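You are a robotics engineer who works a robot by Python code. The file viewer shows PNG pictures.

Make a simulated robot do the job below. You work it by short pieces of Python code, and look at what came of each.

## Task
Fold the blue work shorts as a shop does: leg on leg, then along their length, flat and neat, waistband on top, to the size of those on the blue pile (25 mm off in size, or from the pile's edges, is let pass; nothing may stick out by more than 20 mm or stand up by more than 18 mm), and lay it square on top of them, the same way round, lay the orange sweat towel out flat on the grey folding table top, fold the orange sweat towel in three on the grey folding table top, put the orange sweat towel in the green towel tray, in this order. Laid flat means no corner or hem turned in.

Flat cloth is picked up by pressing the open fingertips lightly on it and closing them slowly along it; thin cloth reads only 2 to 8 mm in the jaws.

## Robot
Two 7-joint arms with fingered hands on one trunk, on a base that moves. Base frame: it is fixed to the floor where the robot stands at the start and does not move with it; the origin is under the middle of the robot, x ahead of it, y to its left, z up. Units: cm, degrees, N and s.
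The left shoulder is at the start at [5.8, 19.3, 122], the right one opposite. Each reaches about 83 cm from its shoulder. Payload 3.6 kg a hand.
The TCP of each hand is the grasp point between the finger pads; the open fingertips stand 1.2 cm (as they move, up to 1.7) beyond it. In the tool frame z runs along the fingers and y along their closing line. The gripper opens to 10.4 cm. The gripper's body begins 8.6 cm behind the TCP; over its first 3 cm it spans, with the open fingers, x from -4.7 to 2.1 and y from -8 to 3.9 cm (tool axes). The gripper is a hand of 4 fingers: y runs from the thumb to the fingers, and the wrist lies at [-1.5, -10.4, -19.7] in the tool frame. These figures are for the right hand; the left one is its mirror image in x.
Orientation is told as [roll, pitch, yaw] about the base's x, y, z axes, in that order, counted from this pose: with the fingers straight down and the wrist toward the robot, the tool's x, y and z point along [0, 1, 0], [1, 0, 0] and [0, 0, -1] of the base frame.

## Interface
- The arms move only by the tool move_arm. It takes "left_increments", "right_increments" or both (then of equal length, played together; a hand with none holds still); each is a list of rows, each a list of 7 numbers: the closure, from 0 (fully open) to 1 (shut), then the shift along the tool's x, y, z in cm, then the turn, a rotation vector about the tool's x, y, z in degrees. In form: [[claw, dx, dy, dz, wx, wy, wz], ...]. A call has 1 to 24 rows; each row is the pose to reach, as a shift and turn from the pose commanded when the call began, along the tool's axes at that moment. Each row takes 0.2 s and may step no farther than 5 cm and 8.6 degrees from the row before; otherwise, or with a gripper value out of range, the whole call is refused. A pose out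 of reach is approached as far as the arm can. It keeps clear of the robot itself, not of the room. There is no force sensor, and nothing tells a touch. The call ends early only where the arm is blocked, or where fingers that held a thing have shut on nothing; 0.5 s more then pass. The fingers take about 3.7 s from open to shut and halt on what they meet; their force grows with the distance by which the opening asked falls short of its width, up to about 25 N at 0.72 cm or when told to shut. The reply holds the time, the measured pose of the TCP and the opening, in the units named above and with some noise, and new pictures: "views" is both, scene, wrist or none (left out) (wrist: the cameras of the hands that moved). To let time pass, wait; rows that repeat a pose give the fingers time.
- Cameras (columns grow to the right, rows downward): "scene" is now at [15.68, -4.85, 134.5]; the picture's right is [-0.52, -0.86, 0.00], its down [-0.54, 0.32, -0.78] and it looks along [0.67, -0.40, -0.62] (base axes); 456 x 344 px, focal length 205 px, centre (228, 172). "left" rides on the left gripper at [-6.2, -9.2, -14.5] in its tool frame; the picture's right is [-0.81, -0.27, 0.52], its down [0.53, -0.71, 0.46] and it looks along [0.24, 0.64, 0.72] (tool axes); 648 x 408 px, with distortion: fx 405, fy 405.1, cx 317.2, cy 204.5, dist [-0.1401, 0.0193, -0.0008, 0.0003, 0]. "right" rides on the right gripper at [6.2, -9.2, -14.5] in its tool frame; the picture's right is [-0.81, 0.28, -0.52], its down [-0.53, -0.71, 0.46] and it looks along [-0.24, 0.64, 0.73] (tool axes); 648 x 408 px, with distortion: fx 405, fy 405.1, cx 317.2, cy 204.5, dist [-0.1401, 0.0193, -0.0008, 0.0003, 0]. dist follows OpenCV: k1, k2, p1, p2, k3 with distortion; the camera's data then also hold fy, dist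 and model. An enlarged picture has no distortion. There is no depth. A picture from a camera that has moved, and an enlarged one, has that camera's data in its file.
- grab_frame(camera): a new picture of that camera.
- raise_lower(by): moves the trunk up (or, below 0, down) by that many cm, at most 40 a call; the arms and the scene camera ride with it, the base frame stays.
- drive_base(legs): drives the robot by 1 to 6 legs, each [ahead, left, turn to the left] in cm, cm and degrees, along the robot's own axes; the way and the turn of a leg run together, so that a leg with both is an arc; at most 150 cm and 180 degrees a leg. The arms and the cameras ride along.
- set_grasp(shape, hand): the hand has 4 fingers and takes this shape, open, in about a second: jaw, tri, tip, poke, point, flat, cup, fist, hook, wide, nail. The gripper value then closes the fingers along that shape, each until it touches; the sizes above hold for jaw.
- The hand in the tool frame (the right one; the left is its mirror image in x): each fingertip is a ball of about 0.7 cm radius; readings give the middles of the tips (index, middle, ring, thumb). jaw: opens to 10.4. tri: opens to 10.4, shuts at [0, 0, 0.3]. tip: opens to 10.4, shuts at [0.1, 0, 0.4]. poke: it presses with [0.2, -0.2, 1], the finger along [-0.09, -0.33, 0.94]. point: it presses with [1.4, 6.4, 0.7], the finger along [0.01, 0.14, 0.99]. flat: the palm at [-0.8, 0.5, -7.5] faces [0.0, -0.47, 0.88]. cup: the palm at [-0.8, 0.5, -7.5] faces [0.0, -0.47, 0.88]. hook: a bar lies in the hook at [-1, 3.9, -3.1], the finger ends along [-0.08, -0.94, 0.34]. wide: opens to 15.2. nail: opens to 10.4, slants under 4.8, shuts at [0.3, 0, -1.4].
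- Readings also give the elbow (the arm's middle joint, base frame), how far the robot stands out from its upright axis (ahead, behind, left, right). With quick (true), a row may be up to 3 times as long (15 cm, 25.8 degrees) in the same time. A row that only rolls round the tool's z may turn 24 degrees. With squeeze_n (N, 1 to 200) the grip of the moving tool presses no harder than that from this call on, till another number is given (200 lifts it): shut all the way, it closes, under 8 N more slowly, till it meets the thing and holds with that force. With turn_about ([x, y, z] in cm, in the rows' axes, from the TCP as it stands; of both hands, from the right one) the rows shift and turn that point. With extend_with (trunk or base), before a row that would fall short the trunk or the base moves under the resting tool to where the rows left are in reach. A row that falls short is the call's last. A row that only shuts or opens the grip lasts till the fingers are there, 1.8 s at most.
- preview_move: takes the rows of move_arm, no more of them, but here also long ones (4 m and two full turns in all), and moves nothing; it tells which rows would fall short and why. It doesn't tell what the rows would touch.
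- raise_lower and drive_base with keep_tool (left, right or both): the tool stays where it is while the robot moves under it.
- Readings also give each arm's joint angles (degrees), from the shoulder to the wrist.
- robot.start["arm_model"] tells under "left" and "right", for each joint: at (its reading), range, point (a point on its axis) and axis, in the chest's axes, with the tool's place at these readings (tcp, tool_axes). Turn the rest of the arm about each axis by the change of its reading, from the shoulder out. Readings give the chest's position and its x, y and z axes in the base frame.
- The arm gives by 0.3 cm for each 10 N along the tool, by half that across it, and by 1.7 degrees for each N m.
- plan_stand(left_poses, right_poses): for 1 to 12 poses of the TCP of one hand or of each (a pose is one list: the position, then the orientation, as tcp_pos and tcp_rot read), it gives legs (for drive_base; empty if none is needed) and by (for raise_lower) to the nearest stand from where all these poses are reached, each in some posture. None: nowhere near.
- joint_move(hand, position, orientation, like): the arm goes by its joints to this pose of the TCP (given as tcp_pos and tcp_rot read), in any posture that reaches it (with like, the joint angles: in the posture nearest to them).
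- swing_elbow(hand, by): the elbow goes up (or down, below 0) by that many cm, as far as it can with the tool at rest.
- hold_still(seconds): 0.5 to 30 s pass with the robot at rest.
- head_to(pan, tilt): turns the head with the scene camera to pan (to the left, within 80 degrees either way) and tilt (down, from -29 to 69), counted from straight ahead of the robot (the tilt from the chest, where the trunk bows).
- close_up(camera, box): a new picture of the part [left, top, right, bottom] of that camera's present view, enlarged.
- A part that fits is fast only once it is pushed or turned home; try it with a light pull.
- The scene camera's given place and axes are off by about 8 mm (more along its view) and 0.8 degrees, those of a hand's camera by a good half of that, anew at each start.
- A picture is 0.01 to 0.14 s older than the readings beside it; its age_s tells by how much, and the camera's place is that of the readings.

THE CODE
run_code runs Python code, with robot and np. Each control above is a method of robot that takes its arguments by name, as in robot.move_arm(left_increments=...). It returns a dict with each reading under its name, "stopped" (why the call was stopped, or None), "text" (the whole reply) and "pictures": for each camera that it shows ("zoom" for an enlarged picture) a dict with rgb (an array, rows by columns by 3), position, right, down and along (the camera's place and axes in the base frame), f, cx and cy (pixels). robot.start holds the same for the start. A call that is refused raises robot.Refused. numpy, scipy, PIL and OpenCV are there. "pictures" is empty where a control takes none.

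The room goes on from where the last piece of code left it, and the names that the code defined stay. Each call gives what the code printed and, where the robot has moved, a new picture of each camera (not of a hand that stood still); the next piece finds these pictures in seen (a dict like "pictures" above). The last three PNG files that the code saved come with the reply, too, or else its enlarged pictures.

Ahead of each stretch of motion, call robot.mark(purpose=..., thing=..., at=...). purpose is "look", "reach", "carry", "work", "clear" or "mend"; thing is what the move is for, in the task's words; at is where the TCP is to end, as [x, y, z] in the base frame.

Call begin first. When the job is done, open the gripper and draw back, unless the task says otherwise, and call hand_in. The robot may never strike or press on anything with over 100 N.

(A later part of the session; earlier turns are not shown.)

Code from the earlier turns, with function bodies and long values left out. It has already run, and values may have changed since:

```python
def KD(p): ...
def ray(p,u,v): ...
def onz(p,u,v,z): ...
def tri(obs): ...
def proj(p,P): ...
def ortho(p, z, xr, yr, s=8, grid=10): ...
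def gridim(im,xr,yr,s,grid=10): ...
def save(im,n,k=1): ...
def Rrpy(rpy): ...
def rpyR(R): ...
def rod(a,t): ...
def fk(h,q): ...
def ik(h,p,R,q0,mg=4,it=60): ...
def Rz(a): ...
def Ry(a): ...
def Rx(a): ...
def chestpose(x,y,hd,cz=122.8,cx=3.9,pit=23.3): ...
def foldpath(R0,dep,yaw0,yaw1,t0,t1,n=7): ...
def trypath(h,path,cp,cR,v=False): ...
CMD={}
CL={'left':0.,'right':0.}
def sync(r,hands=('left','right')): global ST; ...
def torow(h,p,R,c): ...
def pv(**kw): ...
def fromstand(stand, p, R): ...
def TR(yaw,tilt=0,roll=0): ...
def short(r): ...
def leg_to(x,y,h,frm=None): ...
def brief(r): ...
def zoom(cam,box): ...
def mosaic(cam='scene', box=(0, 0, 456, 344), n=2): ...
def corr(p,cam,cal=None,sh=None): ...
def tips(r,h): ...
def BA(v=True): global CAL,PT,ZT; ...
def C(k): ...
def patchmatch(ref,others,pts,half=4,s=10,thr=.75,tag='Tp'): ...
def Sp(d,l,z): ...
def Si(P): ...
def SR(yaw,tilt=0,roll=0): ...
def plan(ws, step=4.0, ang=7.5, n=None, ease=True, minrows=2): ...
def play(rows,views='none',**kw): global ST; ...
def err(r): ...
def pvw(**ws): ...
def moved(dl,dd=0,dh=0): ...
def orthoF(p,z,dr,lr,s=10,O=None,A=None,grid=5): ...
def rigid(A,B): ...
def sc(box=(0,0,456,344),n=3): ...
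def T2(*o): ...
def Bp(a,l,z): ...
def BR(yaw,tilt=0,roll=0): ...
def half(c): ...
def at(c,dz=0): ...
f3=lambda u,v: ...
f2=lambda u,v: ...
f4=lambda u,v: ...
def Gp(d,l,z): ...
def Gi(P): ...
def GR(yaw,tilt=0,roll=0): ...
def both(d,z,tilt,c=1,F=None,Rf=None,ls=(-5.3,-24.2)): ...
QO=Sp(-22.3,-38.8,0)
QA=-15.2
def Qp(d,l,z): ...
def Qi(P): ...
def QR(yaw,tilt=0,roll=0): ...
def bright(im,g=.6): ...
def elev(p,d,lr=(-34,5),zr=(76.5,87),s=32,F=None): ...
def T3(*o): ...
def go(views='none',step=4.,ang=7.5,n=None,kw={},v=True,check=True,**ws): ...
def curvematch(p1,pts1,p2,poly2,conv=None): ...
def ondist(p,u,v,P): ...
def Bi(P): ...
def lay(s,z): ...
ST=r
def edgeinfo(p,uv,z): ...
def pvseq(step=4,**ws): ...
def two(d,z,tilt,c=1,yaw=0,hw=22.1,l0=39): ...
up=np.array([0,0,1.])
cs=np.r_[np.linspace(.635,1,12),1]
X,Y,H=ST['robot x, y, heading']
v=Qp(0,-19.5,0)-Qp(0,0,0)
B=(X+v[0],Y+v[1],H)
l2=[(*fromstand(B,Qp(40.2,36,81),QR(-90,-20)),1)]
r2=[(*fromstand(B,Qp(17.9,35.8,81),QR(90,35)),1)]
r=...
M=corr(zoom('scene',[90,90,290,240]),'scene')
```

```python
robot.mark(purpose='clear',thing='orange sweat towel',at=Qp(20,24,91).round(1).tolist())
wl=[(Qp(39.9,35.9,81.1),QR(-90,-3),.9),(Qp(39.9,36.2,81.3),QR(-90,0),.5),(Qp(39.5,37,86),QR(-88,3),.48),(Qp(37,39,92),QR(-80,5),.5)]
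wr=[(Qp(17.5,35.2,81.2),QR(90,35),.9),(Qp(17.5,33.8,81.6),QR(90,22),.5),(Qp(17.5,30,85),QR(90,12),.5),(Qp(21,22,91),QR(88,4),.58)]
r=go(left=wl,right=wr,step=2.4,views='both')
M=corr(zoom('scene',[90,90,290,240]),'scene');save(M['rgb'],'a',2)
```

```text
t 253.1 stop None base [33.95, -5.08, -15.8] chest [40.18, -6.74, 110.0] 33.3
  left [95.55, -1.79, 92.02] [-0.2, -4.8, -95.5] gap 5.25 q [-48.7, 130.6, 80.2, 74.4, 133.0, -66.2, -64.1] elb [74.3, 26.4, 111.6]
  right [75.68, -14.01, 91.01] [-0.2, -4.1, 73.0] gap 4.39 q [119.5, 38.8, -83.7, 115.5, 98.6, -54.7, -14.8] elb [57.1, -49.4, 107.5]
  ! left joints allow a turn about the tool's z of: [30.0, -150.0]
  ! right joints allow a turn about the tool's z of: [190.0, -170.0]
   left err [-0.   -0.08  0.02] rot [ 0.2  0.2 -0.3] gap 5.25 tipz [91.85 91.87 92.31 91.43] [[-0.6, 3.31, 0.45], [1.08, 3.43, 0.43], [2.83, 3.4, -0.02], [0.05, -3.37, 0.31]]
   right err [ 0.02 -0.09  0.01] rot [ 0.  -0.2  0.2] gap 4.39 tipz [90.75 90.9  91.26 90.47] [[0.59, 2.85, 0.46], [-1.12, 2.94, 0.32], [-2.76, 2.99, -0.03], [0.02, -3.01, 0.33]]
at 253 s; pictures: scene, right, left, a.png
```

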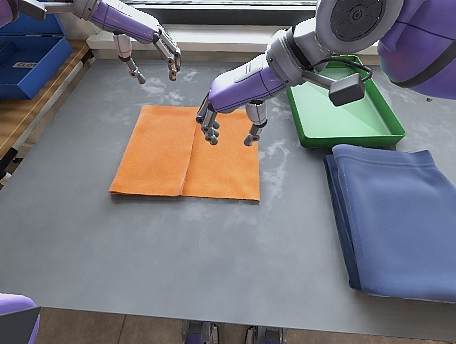

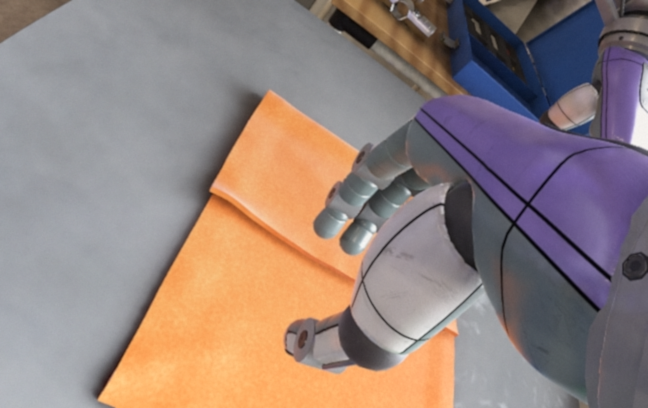

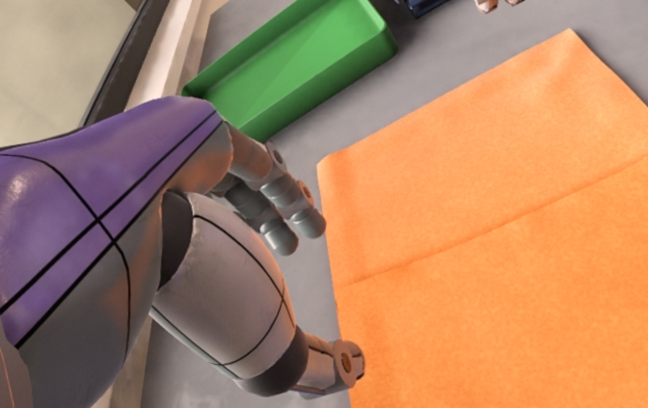

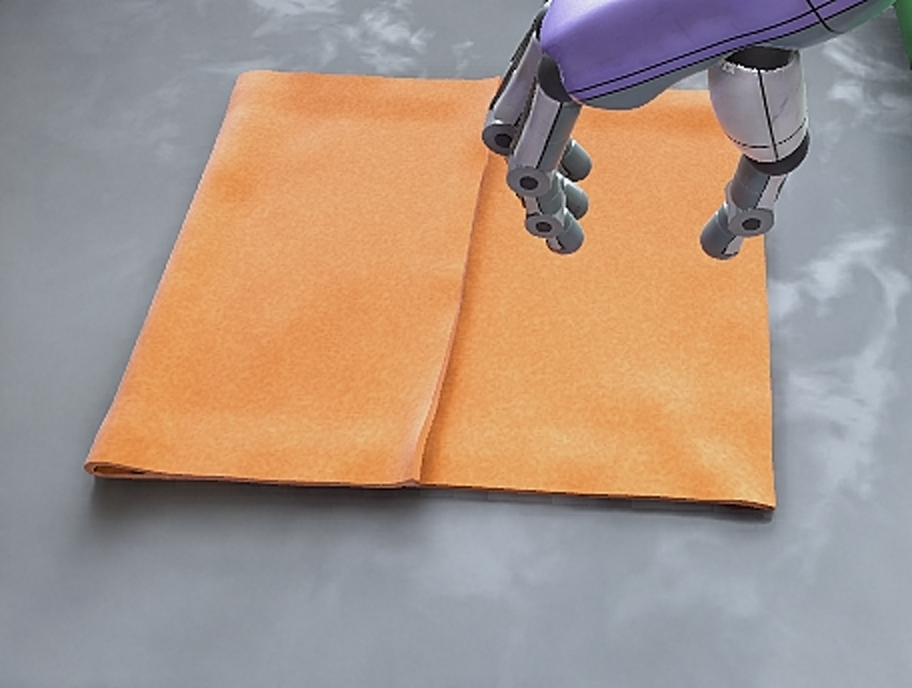

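```python
save(orthoF(M,78.8,(8,50),(8,60),s=16,O=QO,A=QA),'o1')
Lc=corr(seen['left'],'left');Rc=corr(seen['right'],'right')
print('far right',Qi(onz(Lc,317,164,78.5)),'near right',Qi(onz(Lc,570,29,78.5)),Qi(onz(Rc,97,399,78.5)),'edge',Qi(onz(Lc,380,128,78.5)))
def ikb(h,p,R,q0):
    cp=np.array(ST['chest position']);cR=np.array(ST['chest axes']).T
    q,e,pts=ik(h,cR.T@(p-cp),cR.T@R,q0,it=100);return q.round(0),round(e,2),Qi(cp+cR@pts[3]).round(0)
for p,R in((Qp(40,17,90),QR(-90,-3)),(Qp(40,17,79.3),QR(-90,-3)),(Qp(40.5,45,81.5),QR(-90,35))):
    print(ikb('left',p,R,[110,15,-90,50,100,-60,-50]))
print(pvseq(right=[(Qp(17.8,16.8,79.3),QR(90,4),1),(Qp(17.8,31,91),QR(90,-8),1),(Qp(17.5,45,81.5),QR(90,-22),1)]))
```

```text
far right [42.9080393  16.17493522 78.5       ] near right [15.42257053 15.84642191 78.5       ] [15.13356623 15.3387627  78.5       ] edge [35.25315063 15.83350515 78.5       ]
(array([121.,  13., -82.,  53., 110., -73., -52.]), np.float64(0.02), array([ 18.,  43., 108.]))
(array([111.,  11., -84.,  49., 108., -65., -59.]), np.float64(0.0), array([ 17.,  42., 103.]))
(array([  98.,   35.,  -53.,   26.,  131.,  -97., -103.]), np.float64(2.69), array([ 15.,  51., 101.]))
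OK
at 253 s; pictures: scene, o1.png
```

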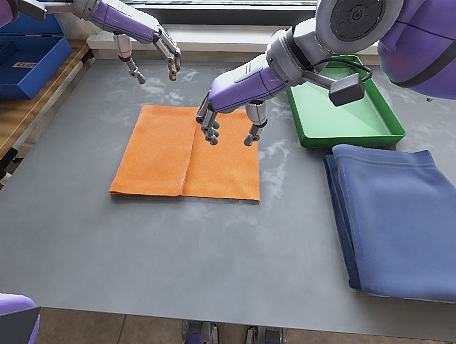

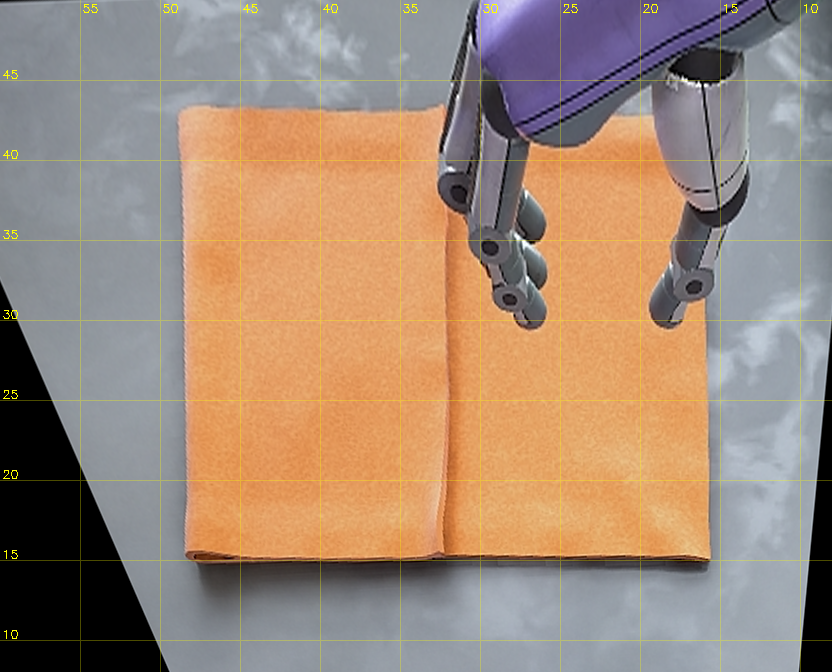

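```python
pL=Qp(39.9,17.1,79.25);pR=Qp(17.7,16.9,79.2);RL=QR(-90,-3);RR=QR(90,4)
robot.mark(purpose='reach',thing='orange sweat towel',at=pL.round(1).tolist())
try:
    r=robot.joint_move(hand='left',position=(pL+12*up).tolist(),orientation=rpyR(RL).tolist(),like=[121,13,-82,53,110,-73,-52]);sync(r,['left']);brief(r)
except robot.Refused as ex: print('refused',ex)
for yaw,t in((-90,30),(-90,20),(-80,25)):
    print(yaw,t,pvseq(left=[(pL,RL,.6),(Qp(40,30,91),QR(-90,10),1),(Qp(40,43,81.6),QR(yaw,t),1)],right=[(pR,RR,.6),(Qp(17.7,30,91),QR(90,-8),1),(Qp(17.7,43,81.6),QR(90,-22),1)])[:200])
```

```text
t 258.9 stop None base [33.95, -5.08, -15.8] chest [40.2, -6.75, 109.91] 33.3
  left [92.6, -23.65, 91.21] [0.0, 2.9, -105.1] gap 5.25 q [120.3, 12.8, -76.9, 53.9, 106.3, -76.0, -50.9] elb [78.0, 7.0, 107.8]
  right [75.68, -13.99, 90.99] [-0.2, -4.1, 73.0] gap 4.39 q [120.4, 38.9, -84.5, 115.6, 99.1, -54.2, -14.8] elb [57.1, -49.4, 107.8]
-90 30 left hand would fall short: row 16, 17 (row 16: the arm is stretched; short by 0.6 cm and 1.0 degrees; the last pose is in reach with the trunk moved by -5.0 cm; with extend_with the robot looks for a
-90 20 OK
-80 25 OK
at 259 s; pictures: scene, left
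```

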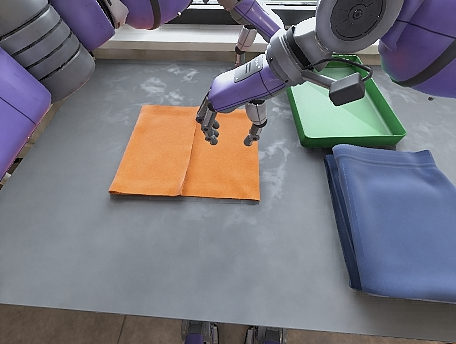

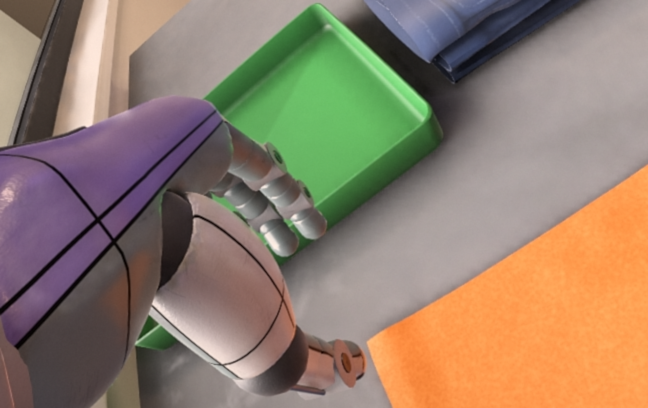

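```python
r=go(left=[(pL+4*up,RL,.6),(pL,RL,.6)],right=[(pR+4*up,RR,.6),(pR,RR,.6)],step=2.2,v=False);err(r)
robot.mark(purpose='work',thing='orange sweat towel',at=Qp(17.7,43,81.6).round(1).tolist())
r=play({'left':[(pL,RL,c) for c in cs],'right':[(pR,RR,c) for c in cs]},views='both');err(r)
c=zoom('left',[220,190,450,380]);d=zoom('right',[200,190,430,380]);save(np.hstack([c['rgb'],d['rgb']]),'a',1)
M=corr(zoom('scene',[90,90,290,240]),'scene');save(orthoF(M,78.8,(8,50),(8,60),s=16,O=QO,A=QA),'o1')
```

```text
left err [-0.02  0.02  0.1 ] rot [-0.1  0.   0.1] gap 4.26 tipz [78.81 78.82 79.22 79.2 ] [[-0.61, 2.76, 0.4], [1.11, 2.76, 0.39], [2.74, 2.76, -0.01], [0.02, -2.94, 0.3]]
   right err [-0.02 -0.11  0.2 ] rot [ 0.1  0.2 -0.2] gap 4.27 tipz [79.1  79.24 79.57 78.88] [[0.65, 2.77, 0.5], [-1.16, 2.79, 0.36], [-2.78, 2.88, 0.03], [-0.02, -2.89, 0.31]]
   left err [-0.04  0.02  0.05] rot [-0.1  0.   0.1] gap 0.87 tipz [78.89 78.96 79.26 79.27] [[-0.57, 1.12, 0.35], [1.16, 1.21, 0.28], [2.76, 0.69, 0.01], [-0.13, -0.47, 0.05]]
   right err [-0.03 -0.04  0.13] rot [ 0.3  0.1 -0.2] gap 0.83 tipz [79.06 79.08 79.38 79.15] [[0.63, 1.01, 0.35], [-1.13, 1.01, 0.32], [-2.79, 0.56, -0.02], [0.11, -0.62, 0.13]]
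at 264 s; pictures: scene, right, left, a.png, o1.png
```

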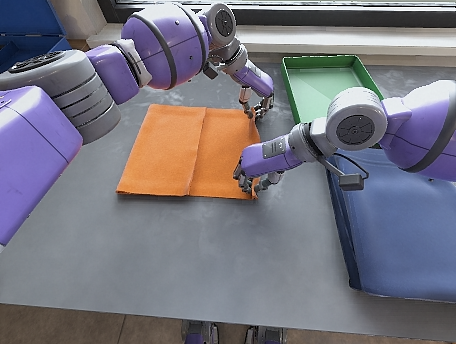

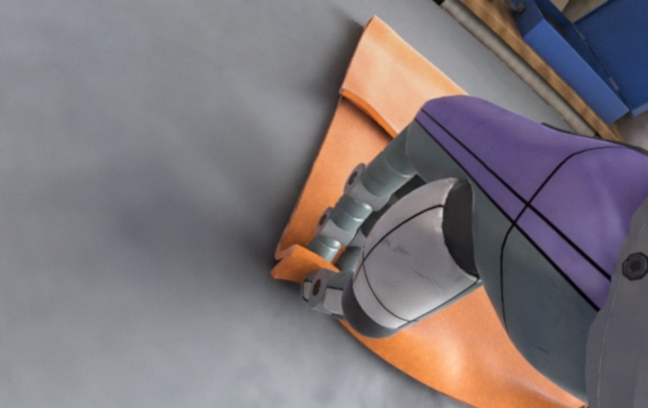

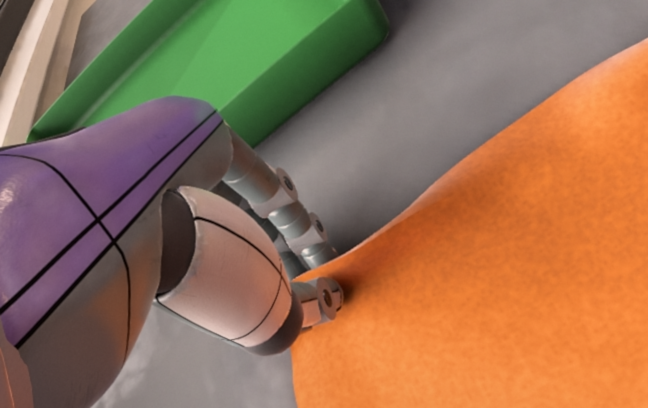

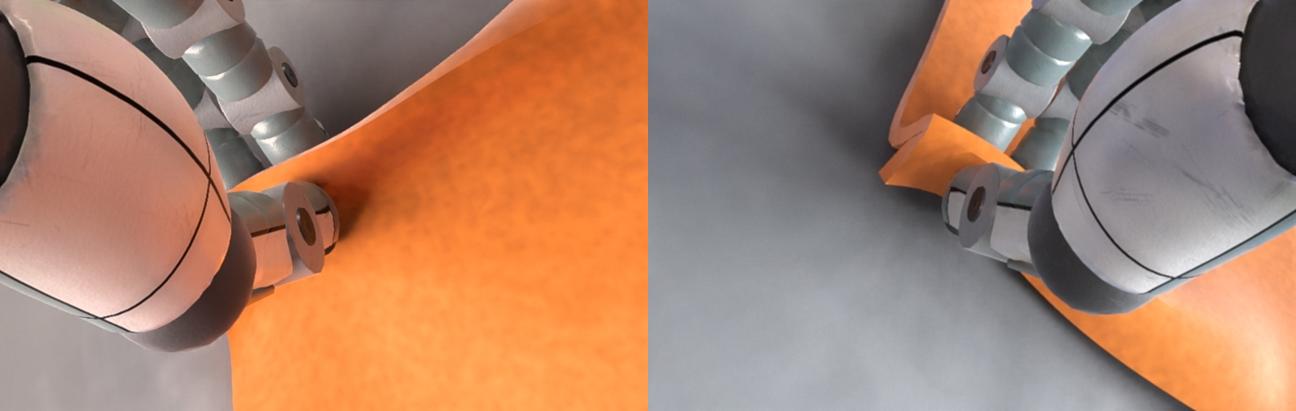

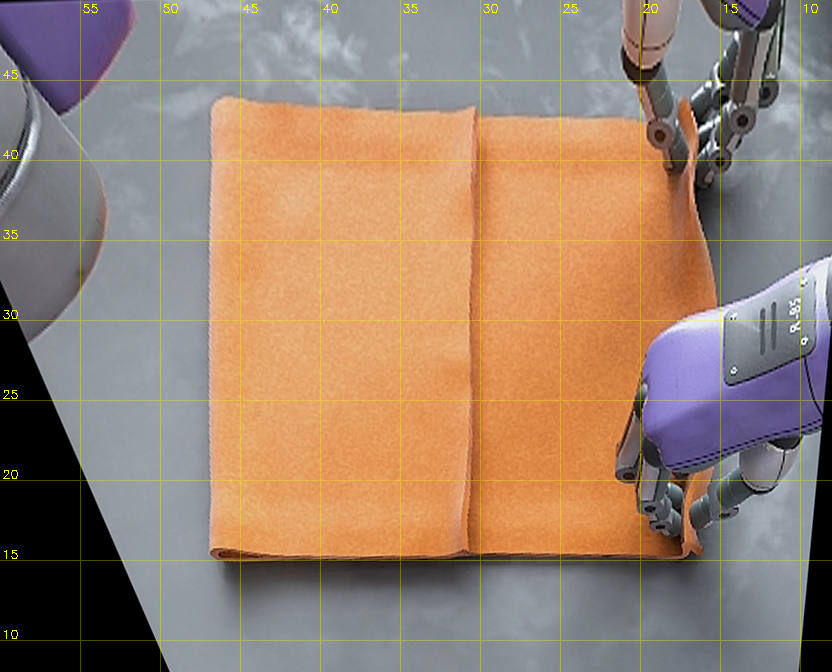

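```python
arc=[(18.3,82.5,0),(23,88.3,.2),(31,90.2,.5),(38,86.6,.8),(41.5,81.9,1)]
wl=[(Qp(39.9+.4*s,l+.1,z),QR(-90+3*s,-3+26*s),1) for l,z,s in arc]
wr=[(Qp(17.7+.1*s,l-.1,z),QR(90,4-26*s),1) for l,z,s in arc]
r=go(left=wl,right=wr,step=2,views='both')
M=corr(zoom('scene',[90,90,290,240]),'scene');save(orthoF(M,79.3,(8,50),(8,60),s=16,O=QO,A=QA),'o1')
```

```text
t 268.6 stop None base [33.95, -5.08, -15.8] chest [40.19, -6.75, 109.97] 33.3
  left [99.45, -0.02, 81.96] [-0.1, -22.7, -102.3] gap 0.79 q [101.8, 34.0, -60.0, 32.5, 125.6, -88.5, -95.8] elb [76.1, 19.2, 100.2]
  right [77.66, 5.57, 81.93] [0.0, 21.7, 74.6] gap 0.48 q [117.1, -13.4, -92.3, 75.9, 84.5, -72.4, -0.7] elb [67.7, -24.0, 105.5]
  ! left joints allow a turn about the tool's z of: [0.0, -200.0]
  ! right joints allow a turn about the tool's z of: [50.0, -30.0]
   left err [0.03 0.04 0.06] rot [ 0.3  0.  -0.1] gap 0.79 tipz [82.06 82.05 82.21 81.75] [[-0.68, 1.2, 0.39], [1.08, 1.28, 0.44], [2.76, 0.69, 0.01], [-0.13, -0.41, 0.06]]
   right err [ 0.01 -0.07  0.03] rot [ 0.3 -0.1 -0.2] gap 0.48 tipz [81.27 81.34 81.79 82.11] [[0.55, 0.86, 0.37], [-1.0, 0.78, 0.32], [-2.81, 0.31, 0.03], [0.05, -0.72, 0.09]]
at 269 s; pictures: scene, right, left, o1.png
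```

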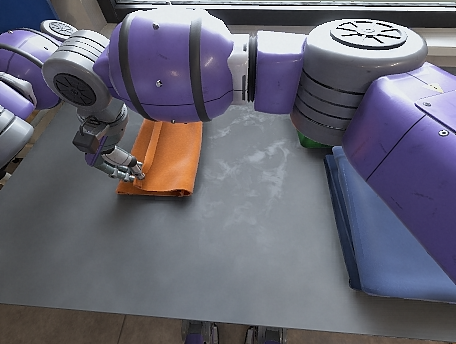

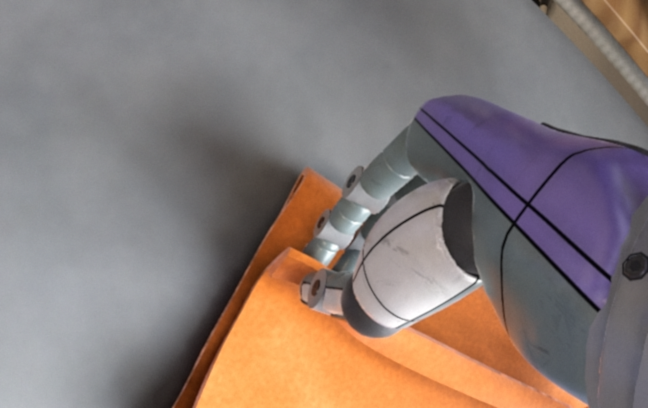

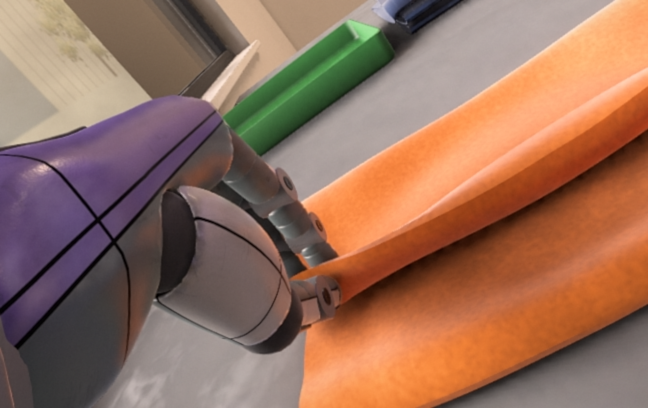

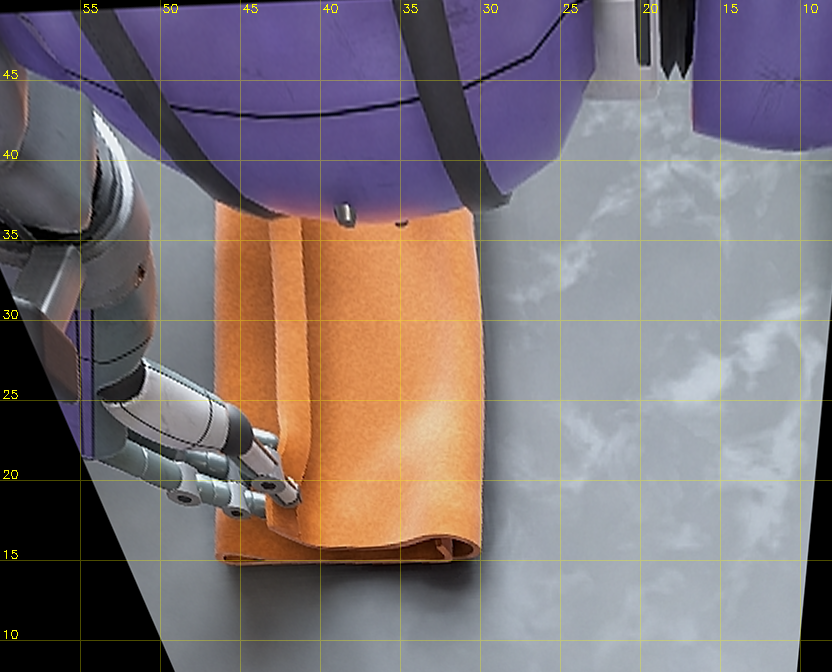

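```python
robot.mark(purpose='clear',thing='orange sweat towel',at=Qp(22,22,94).round(1).tolist())
wl=[(Qp(40.3,41.8,81.9),QR(-87,21),.9),(Qp(40.3,43.2,82.2),QR(-87,13),.5),(Qp(39.5,46,86),QR(-82,8),.48),(Qp(34,52,94),QR(-55,10),.45)]
wr=[(Qp(17.8,41.7,82),QR(90,-20),.9),(Qp(17.8,43,82.3),QR(90,-10),.5),(Qp(17.8,43,87),QR(90,-2),.48),(Qp(22,20,94),QR(85,5),.3)]
r=go(left=wl,right=wr,step=2.8,views='both')
M=corr(zoom('scene',[90,90,250,211]),'scene');save(M['rgb'],'a',2);save(orthoF(M,79.5,(8,50),(22,56),s=18,O=QO,A=QA),'o1')
a=corr(zoom('scene',[110,160,200,210]),'scene');save(bright(a['rgb'],.8),'b',2)
```

```text
t 273.5 stop None base [33.95, -5.08, -15.8] chest [40.2, -6.75, 109.88] 33.3
  left [96.14, 11.65, 94.14] [0.1, -9.9, -70.5] gap 5.65 q [106.3, 71.3, -62.0, 85.5, 116.1, -66.8, -46.3] elb [66.6, 35.7, 106.4]
  right [76.09, -16.19, 93.96] [-0.2, -5.1, 69.9] gap 7.09 q [115.6, 41.3, -73.2, 115.8, 98.6, -61.7, -13.3] elb [55.9, -50.3, 106.2]
  ! left joints allow a turn about the tool's z of: [120.0, -220.0]
  ! right joints allow a turn about the tool's z of: [200.0, -170.0]
   left err [0.07 0.03 0.14] rot [ 0.1 -0.1 -0.3] gap 5.65 tipz [94.33 94.38 94.8  93.26] [[-0.59, 3.55, 0.43], [1.1, 3.59, 0.38], [2.84, 3.57, -0.04], [-0.07, -3.63, 0.26]]
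   right err [-0.01 -0.08 -0.04] rot [ 0.  -0.2  0.1] gap 7.09 tipz [93.95 93.86 94.34 93.29] [[0.66, 4.29, 0.39], [-1.11, 4.31, 0.49], [-2.76, 4.33, 0.01], [0.06, -4.32, 0.29]]
at 273 s; pictures: scene, right, left, a.png, o1.png, b.png
```

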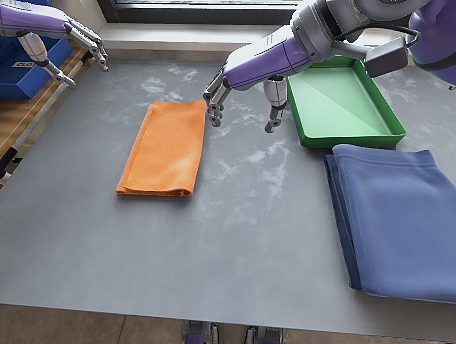

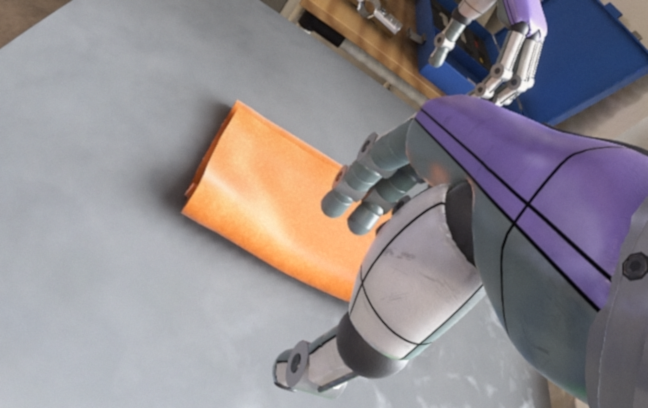

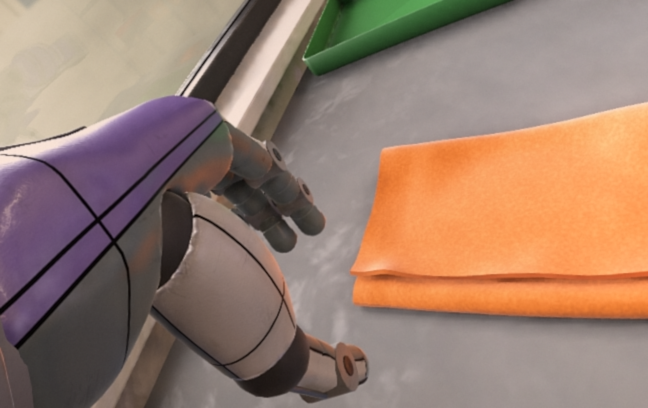

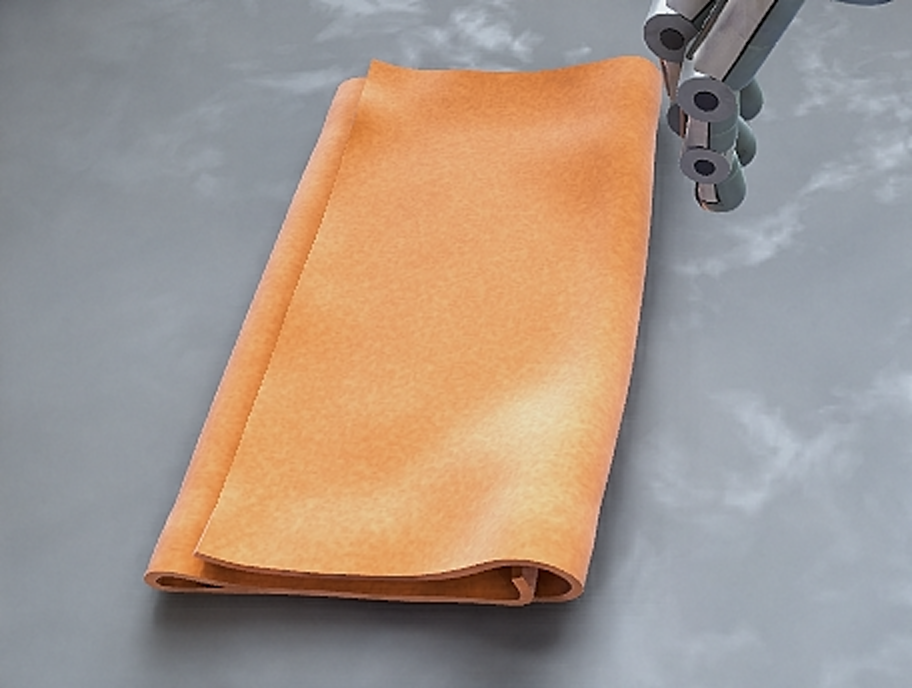

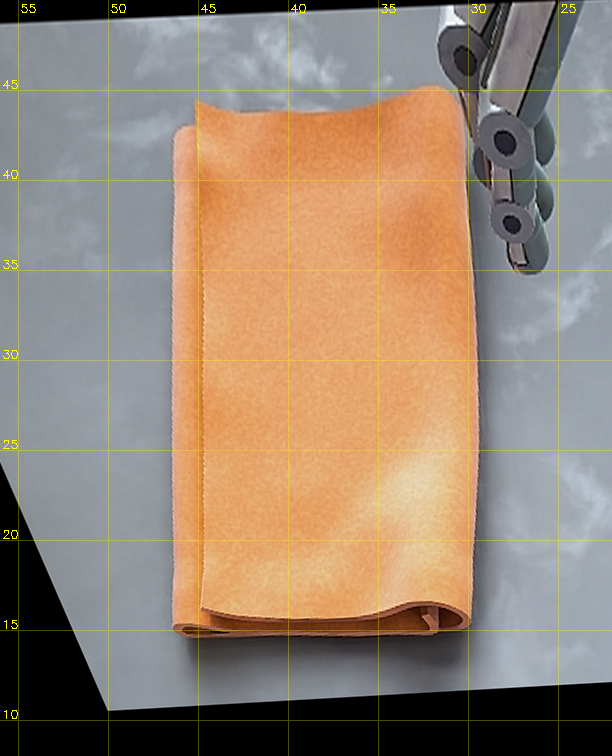

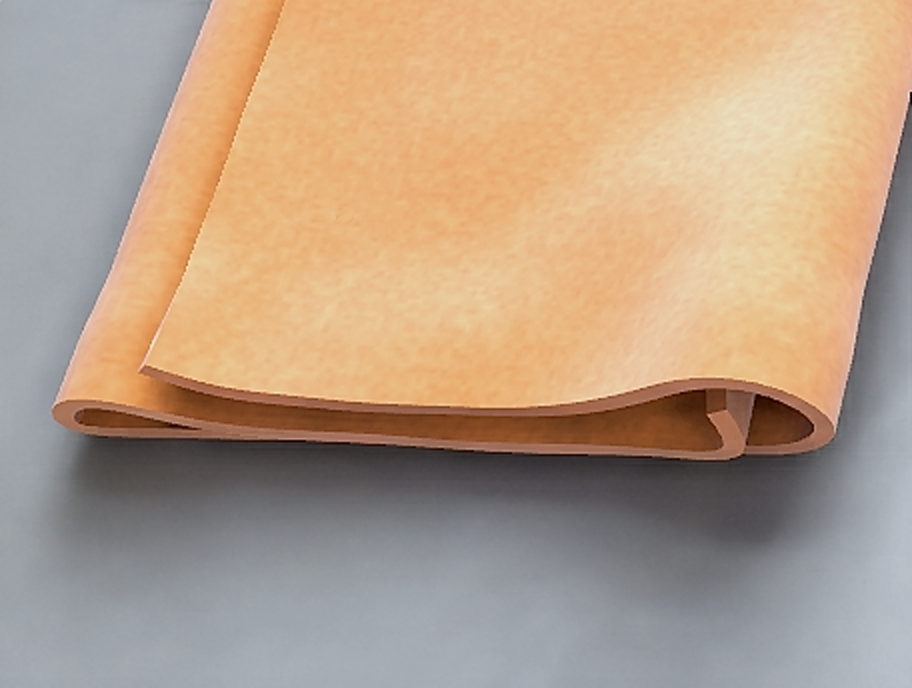

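```python
r=robot.grab_frame(camera='scene')
print(r['text'][:2500])
save(r['pictures']['scene']['rgb'],'s0.png',2)
```

```text
taken
at 273 s; pictures: s0.png.png
```

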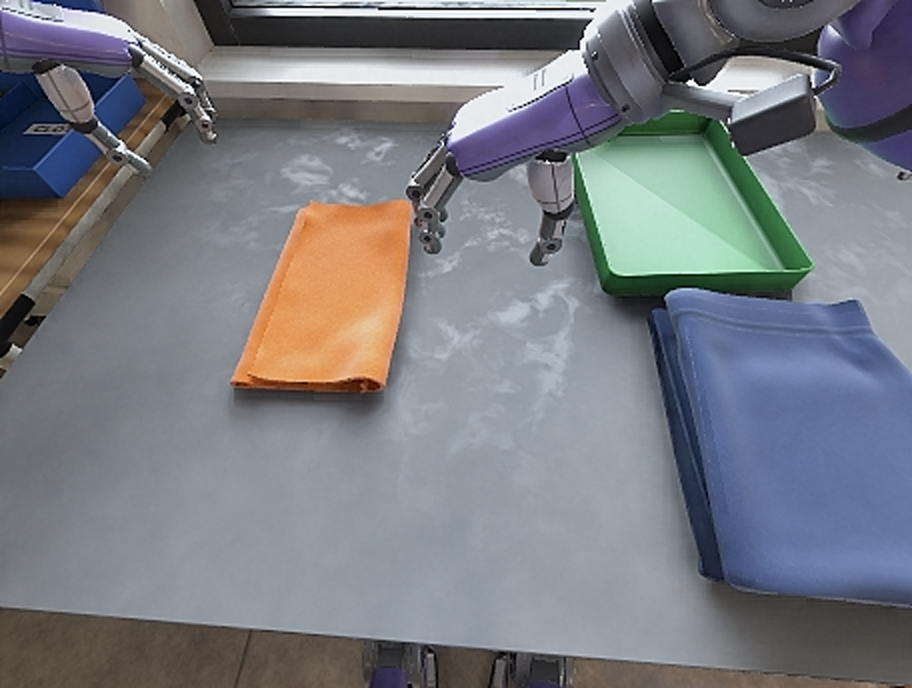

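```python
z=zoom('scene',[105,160,215,215]);save(z['rgb'],'a',1)
print(z['rgb'].shape)
pl=robot.grab_frame(camera='left')['pictures']['left'];pr=robot.grab_frame(camera='right')['pictures']['right']
save(pl['rgb'],'b',1.5);save(pr['rgb'],'c',1.5)
```

```text
(344, 456, 3)
at 273 s; pictures: a.png, b.png, c.png
```

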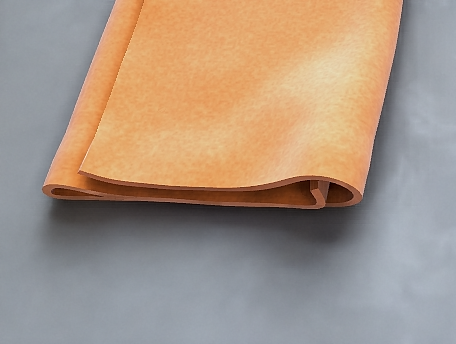

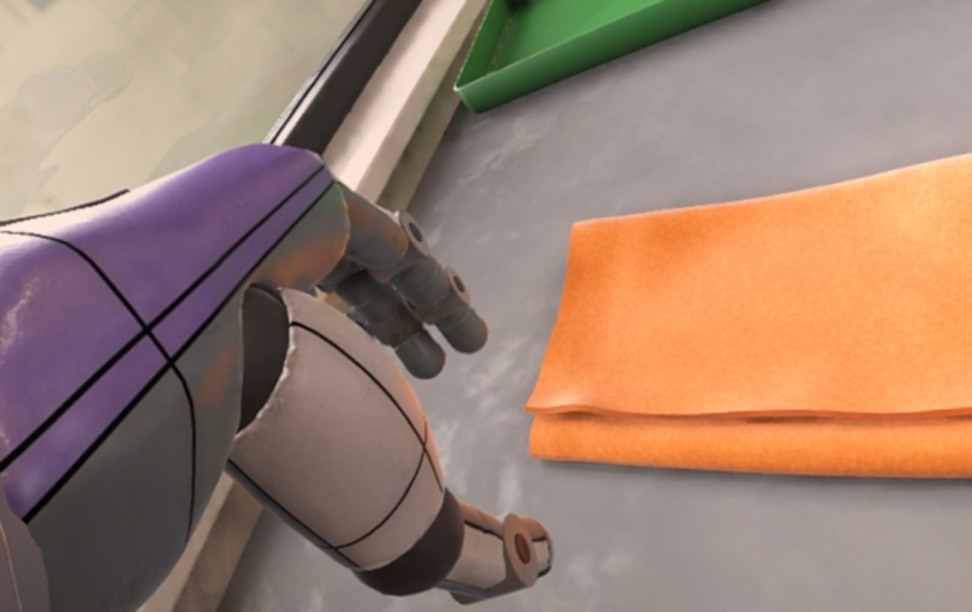

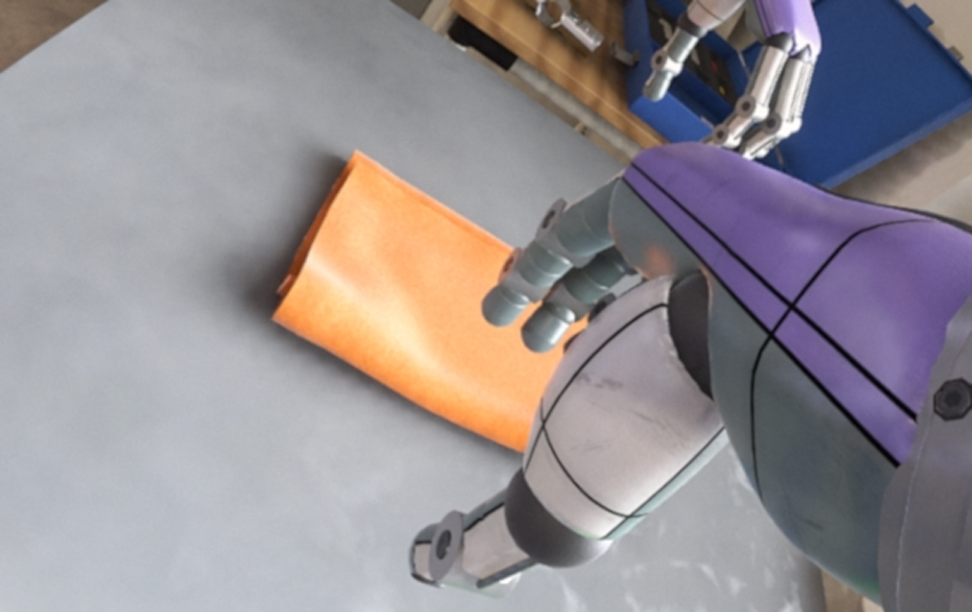

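```python
z=zoom('scene',[160,170,205,204]);save(z['rgb'],'a',2)
zc=corr(z,'scene')
def ond(p,u,v,d):
    o,dr=ray(p,u,v);n=Qp(1,0,0)-Qp(0,0,0);t=((Qp(d,0,0)-o)@n)/(dr@n);return Qi(o+t*dr).round(2)
z2=zoom('scene',[135,85,220,125]);save(z2['rgb'],'b',2);z2c=corr(z2,'scene')
print(Qi(zc['position']))
```

```text
[ -2.94049287  20.47649965 118.40674665]
at 273 s; pictures: a.png, b.png
```

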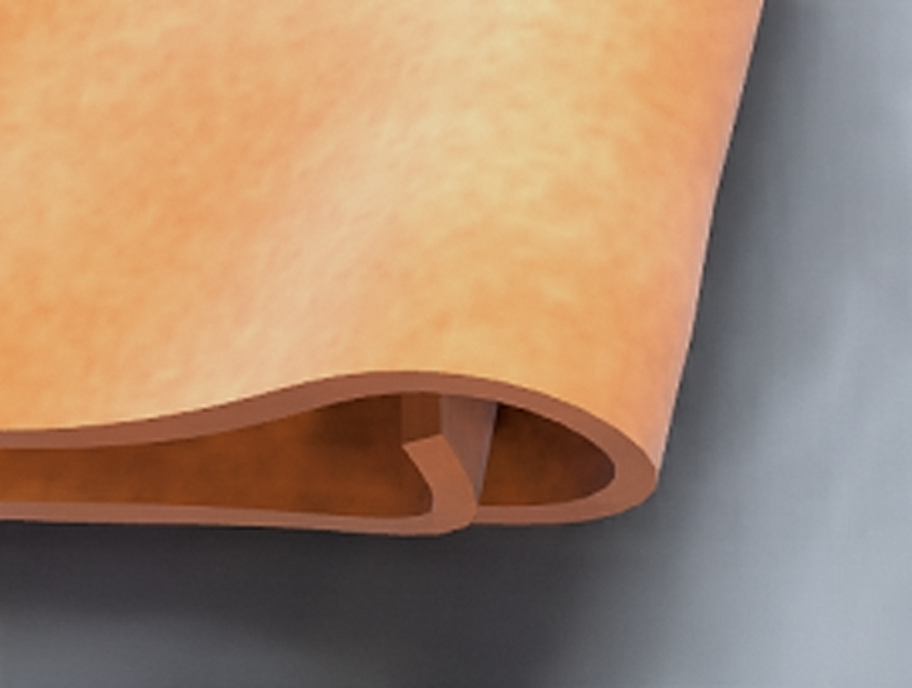

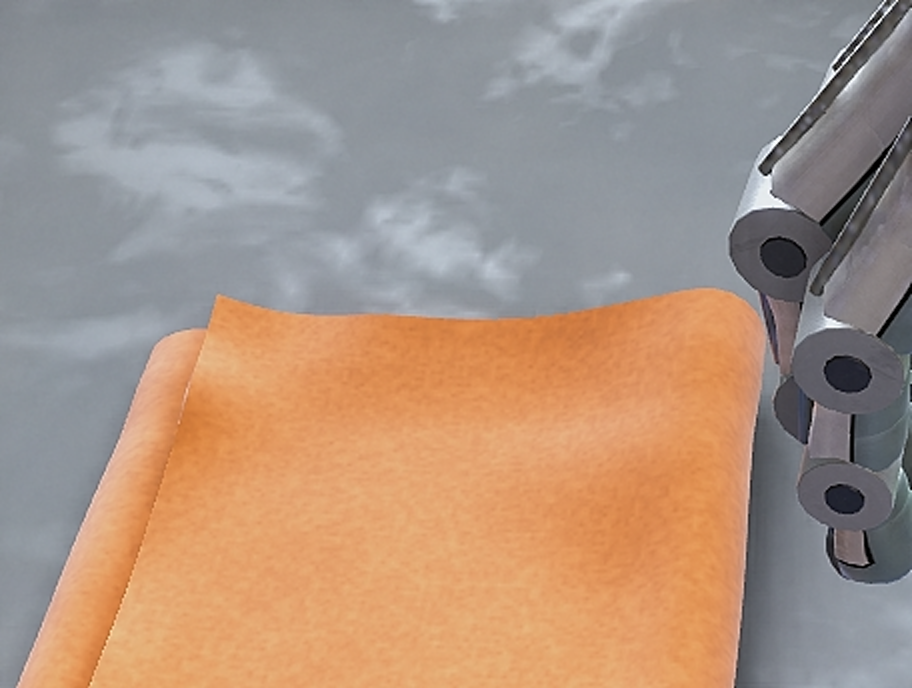

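```python
b=Qi(onz(zc,550/2,525/2,78.1));print('bottom',b)
m=Qi(onz(zc,400/2,535/2,78.5));print('mid layer',m)
for n,(u,v) in dict(looptop=(400,372),loopright=(657,475),topflat=(0,432),topflat_under=(0,449)).items(): print(n,ond(zc,u/2,v/2,b[0]))
for n,(u,v) in dict(tipL=(403,444),tipR=(441,433),bend=(477,505),bot=(440,535),midtop=(200,508),midbot=(200,527)).items(): print(n,ond(zc,u/2,v/2,m[0]))
```

```text
bottom [15.52824734 31.18170191 78.1       ]
mid layer [15.14085616 32.64669003 78.5       ]
looptop [15.53 32.05 81.56]
loopright [15.53 29.8  79.47]
topflat [15.53 36.68 79.71]
topflat_under [15.53 36.81 79.3 ]
tipL [15.14 32.13 80.71]
tipR [15.14 31.68 81.01]
bend [15.14 31.65 79.35]
bot [15.14 32.21 78.55]
midtop [15.14 34.69 78.92]
midbot [15.14 34.81 78.44]
at 273 s; pictures: none, as the robot has not moved
```

```python
f=Qi(onz(z2c,480/2,320/2,79.4));print(f)
for n,(u,v) in dict(hump=(705,289),right=(765,330),corner=(217,295),fold=(175,330)).items(): print(n,ond(z2c,u/2,v/2,f[0]))
zl=corr(zoom('left',[330,90,648,330]),'left');save(zl['rgb'],'a',1.5)
zr=corr(zoom('right',[160,80,400,310]),'right');save(zr['rgb'],'b',1.5)
print(Qi(zl['position']),Qi(zr['position']))
S=sc((100,80,230,210),2)
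o=orthoF(S,79.4,(10,50),(22,52),s=20,O=QO,A=QA);save(o if isinstance(o,np.ndarray) else o[0],'c')
```

```text
[43.76687941 37.88431494 79.4       ]
hump [43.77 31.7  80.61]
right [43.77 30.26 79.35]
corner [43.77 44.83 79.96]
fold [43.77 46.37 78.77]
[ 22.75580991  57.55547296 106.46716446] [ 14.39163903   9.49650562 107.64085845]
at 273 s; pictures: a.png, b.png, c.png
```

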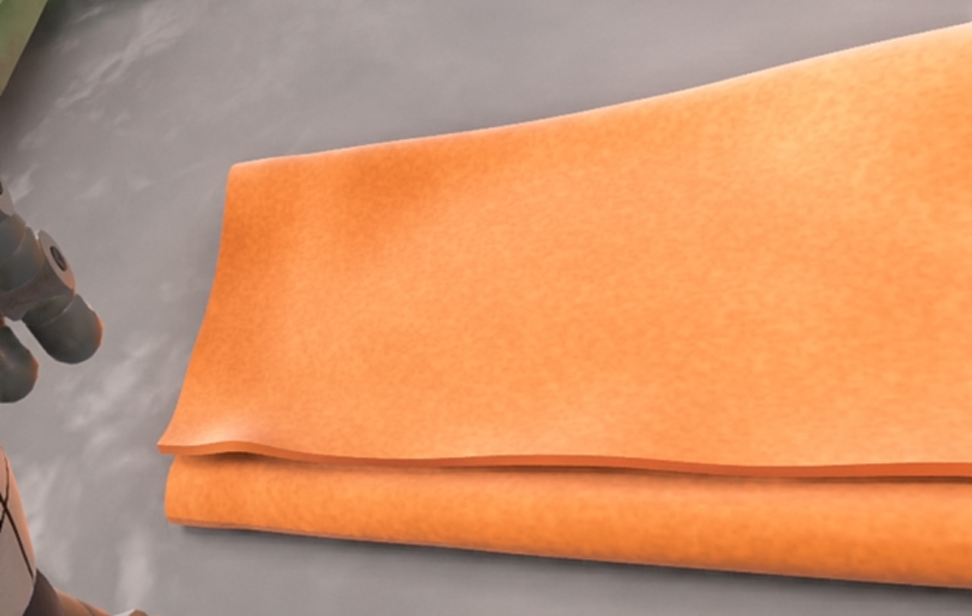

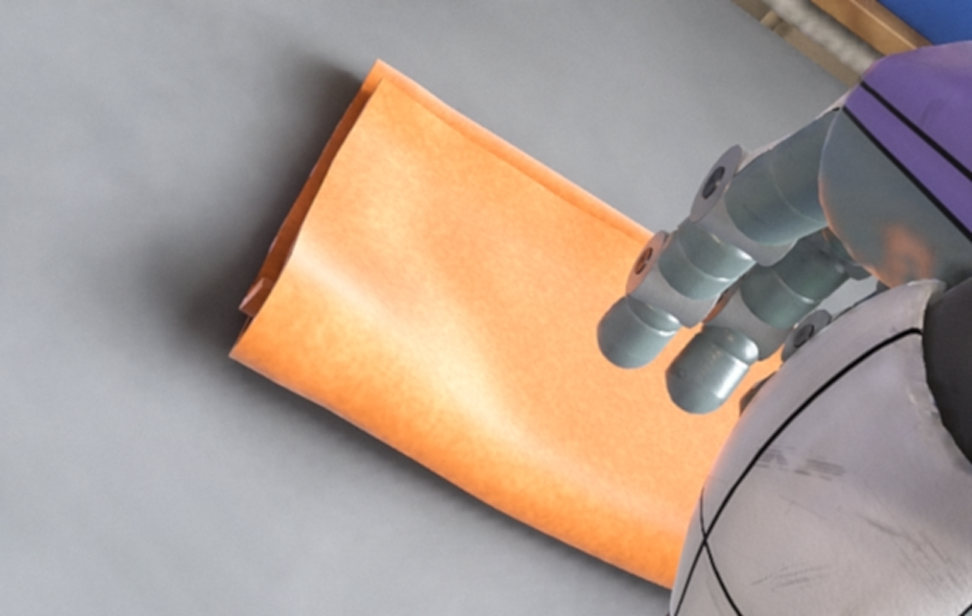

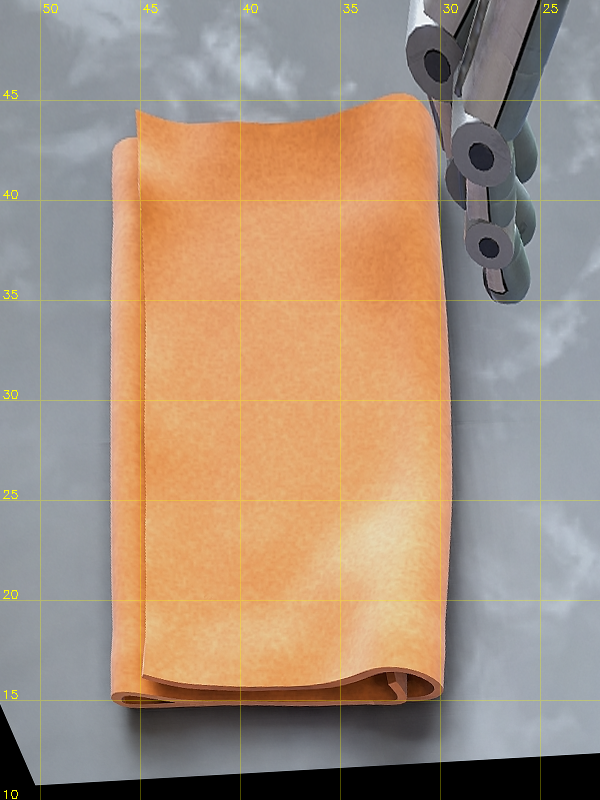

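```python
print(CL,{h:Qi(CMD[h][0]).round(1) for h in CMD})
cP=.92
def patpts(d,Rl,c=cP):
    hf=half(c)
    return [(Qp(d,l+hf,zb+.38),Rl,c) for l,zb in [(35.2,83.2),(34.3,81.4),(32.8,81.0),(31.7,80.7),(31.0,80.3),(30.7,79.95)]]
for yaw in (-90,-80,-70):
    Rl=QR(yaw,0,0)
    W=[(Qp(22,41,89),QR((yaw-55)/2-10,3,0),.8)]+patpts(17.6,Rl)
    print(yaw,pvseq(left=W))
    print(' far',pvw(left=[patpts(39.3,Rl)[-1]]))
    print(ikb('left',W[-1][0],Rl,ST['left_joint angles']),ikb('left',patpts(39.3,Rl)[-1][0],Rl,ST['left_joint angles']))
```

```text
{'left': 0.45, 'right': 0.3} {'left': array([34., 52., 94.]), 'right': array([22., 20., 94.])}
-90 OK
 far OK
(array([ 95.,  63., -74., 123.,  96., -58., -38.]), np.float64(0.01), array([  2.,  65., 102.])) (array([105.,  32., -72.,  60., 107., -74., -68.]), np.float64(0.0), array([ 14.,  53., 101.]))
-80 OK
 far OK
(array([ 95.,  66., -76., 127.,  88., -53., -24.]), np.float64(0.02), array([  1.,  66., 102.])) (array([105.,  35., -73.,  68., 103., -67., -56.]), np.float64(0.0), array([ 13.,  55., 101.]))
-70 OK
 far OK
(array([ 95.,  68., -77., 131.,  79., -50.,  -9.]), np.float64(0.0), array([ -0.,  67., 102.])) (array([104.,  39., -74.,  75.,  99., -60., -42.]), np.float64(0.0), array([ 12.,  56., 101.]))
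at 273 s; pictures: scene
```

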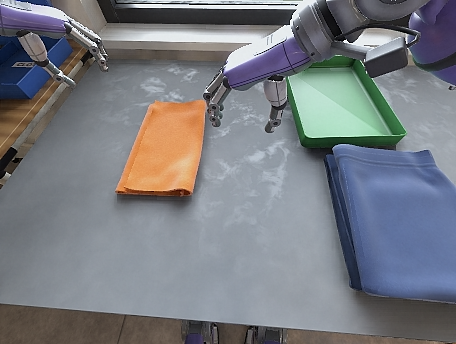

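```python
Rl=QR(-88,0,0)
P=patpts(17.6,Rl)
robot.mark(purpose='work',thing='orange sweat towel',at=list(map(float,P[-1][0])))
r=go(left=[(Qp(21,40.5,88),QR(-82,2,0),.85),P[0]],step=2.8,v=False)
r=play({'left':P[1:]+[P[-1]]},views='scene');brief(r);err(r)
z=zoom('scene',[135,150,225,218]);save(z['rgb'],'a',2)
```

```text
t 277.6 stop None base [33.95, -5.08, -15.8] chest [40.19, -6.75, 109.96] 33.3
  left [75.0, -3.52, 80.4] [0.1, 0.0, -103.2] gap 0.78 q [95.6, 64.1, -75.4, 124.0, 94.7, -56.1, -35.6] elb [68.3, 33.2, 102.0]
  right [76.07, -16.19, 93.96] [-0.2, -5.1, 69.9] gap 7.09 q [115.5, 41.3, -73.3, 115.8, 98.6, -61.7, -13.2] elb [55.9, -50.3, 106.3]
  ! left joints allow a turn about the tool's z of: [90.0, -50.0]
   left err [0.05 0.01 0.07] rot [-0.  -0.1  0. ] gap 0.78 tipz [79.97 80.06 80.37 80.06] [[-0.68, 1.04, 0.43], [1.02, 1.13, 0.34], [2.78, 1.12, 0.03], [-0.01, -1.21, 0.34]]
   right err [-0.03 -0.08 -0.04] rot [ 0.  -0.2  0.1] gap 7.09 tipz [93.95 93.86 94.34 93.29] [[0.66, 4.29, 0.39], [-1.11, 4.31, 0.49], [-2.76, 4.33, 0.01], [0.06, -4.32, 0.29]]
at 278 s; pictures: scene, left, a.png
```

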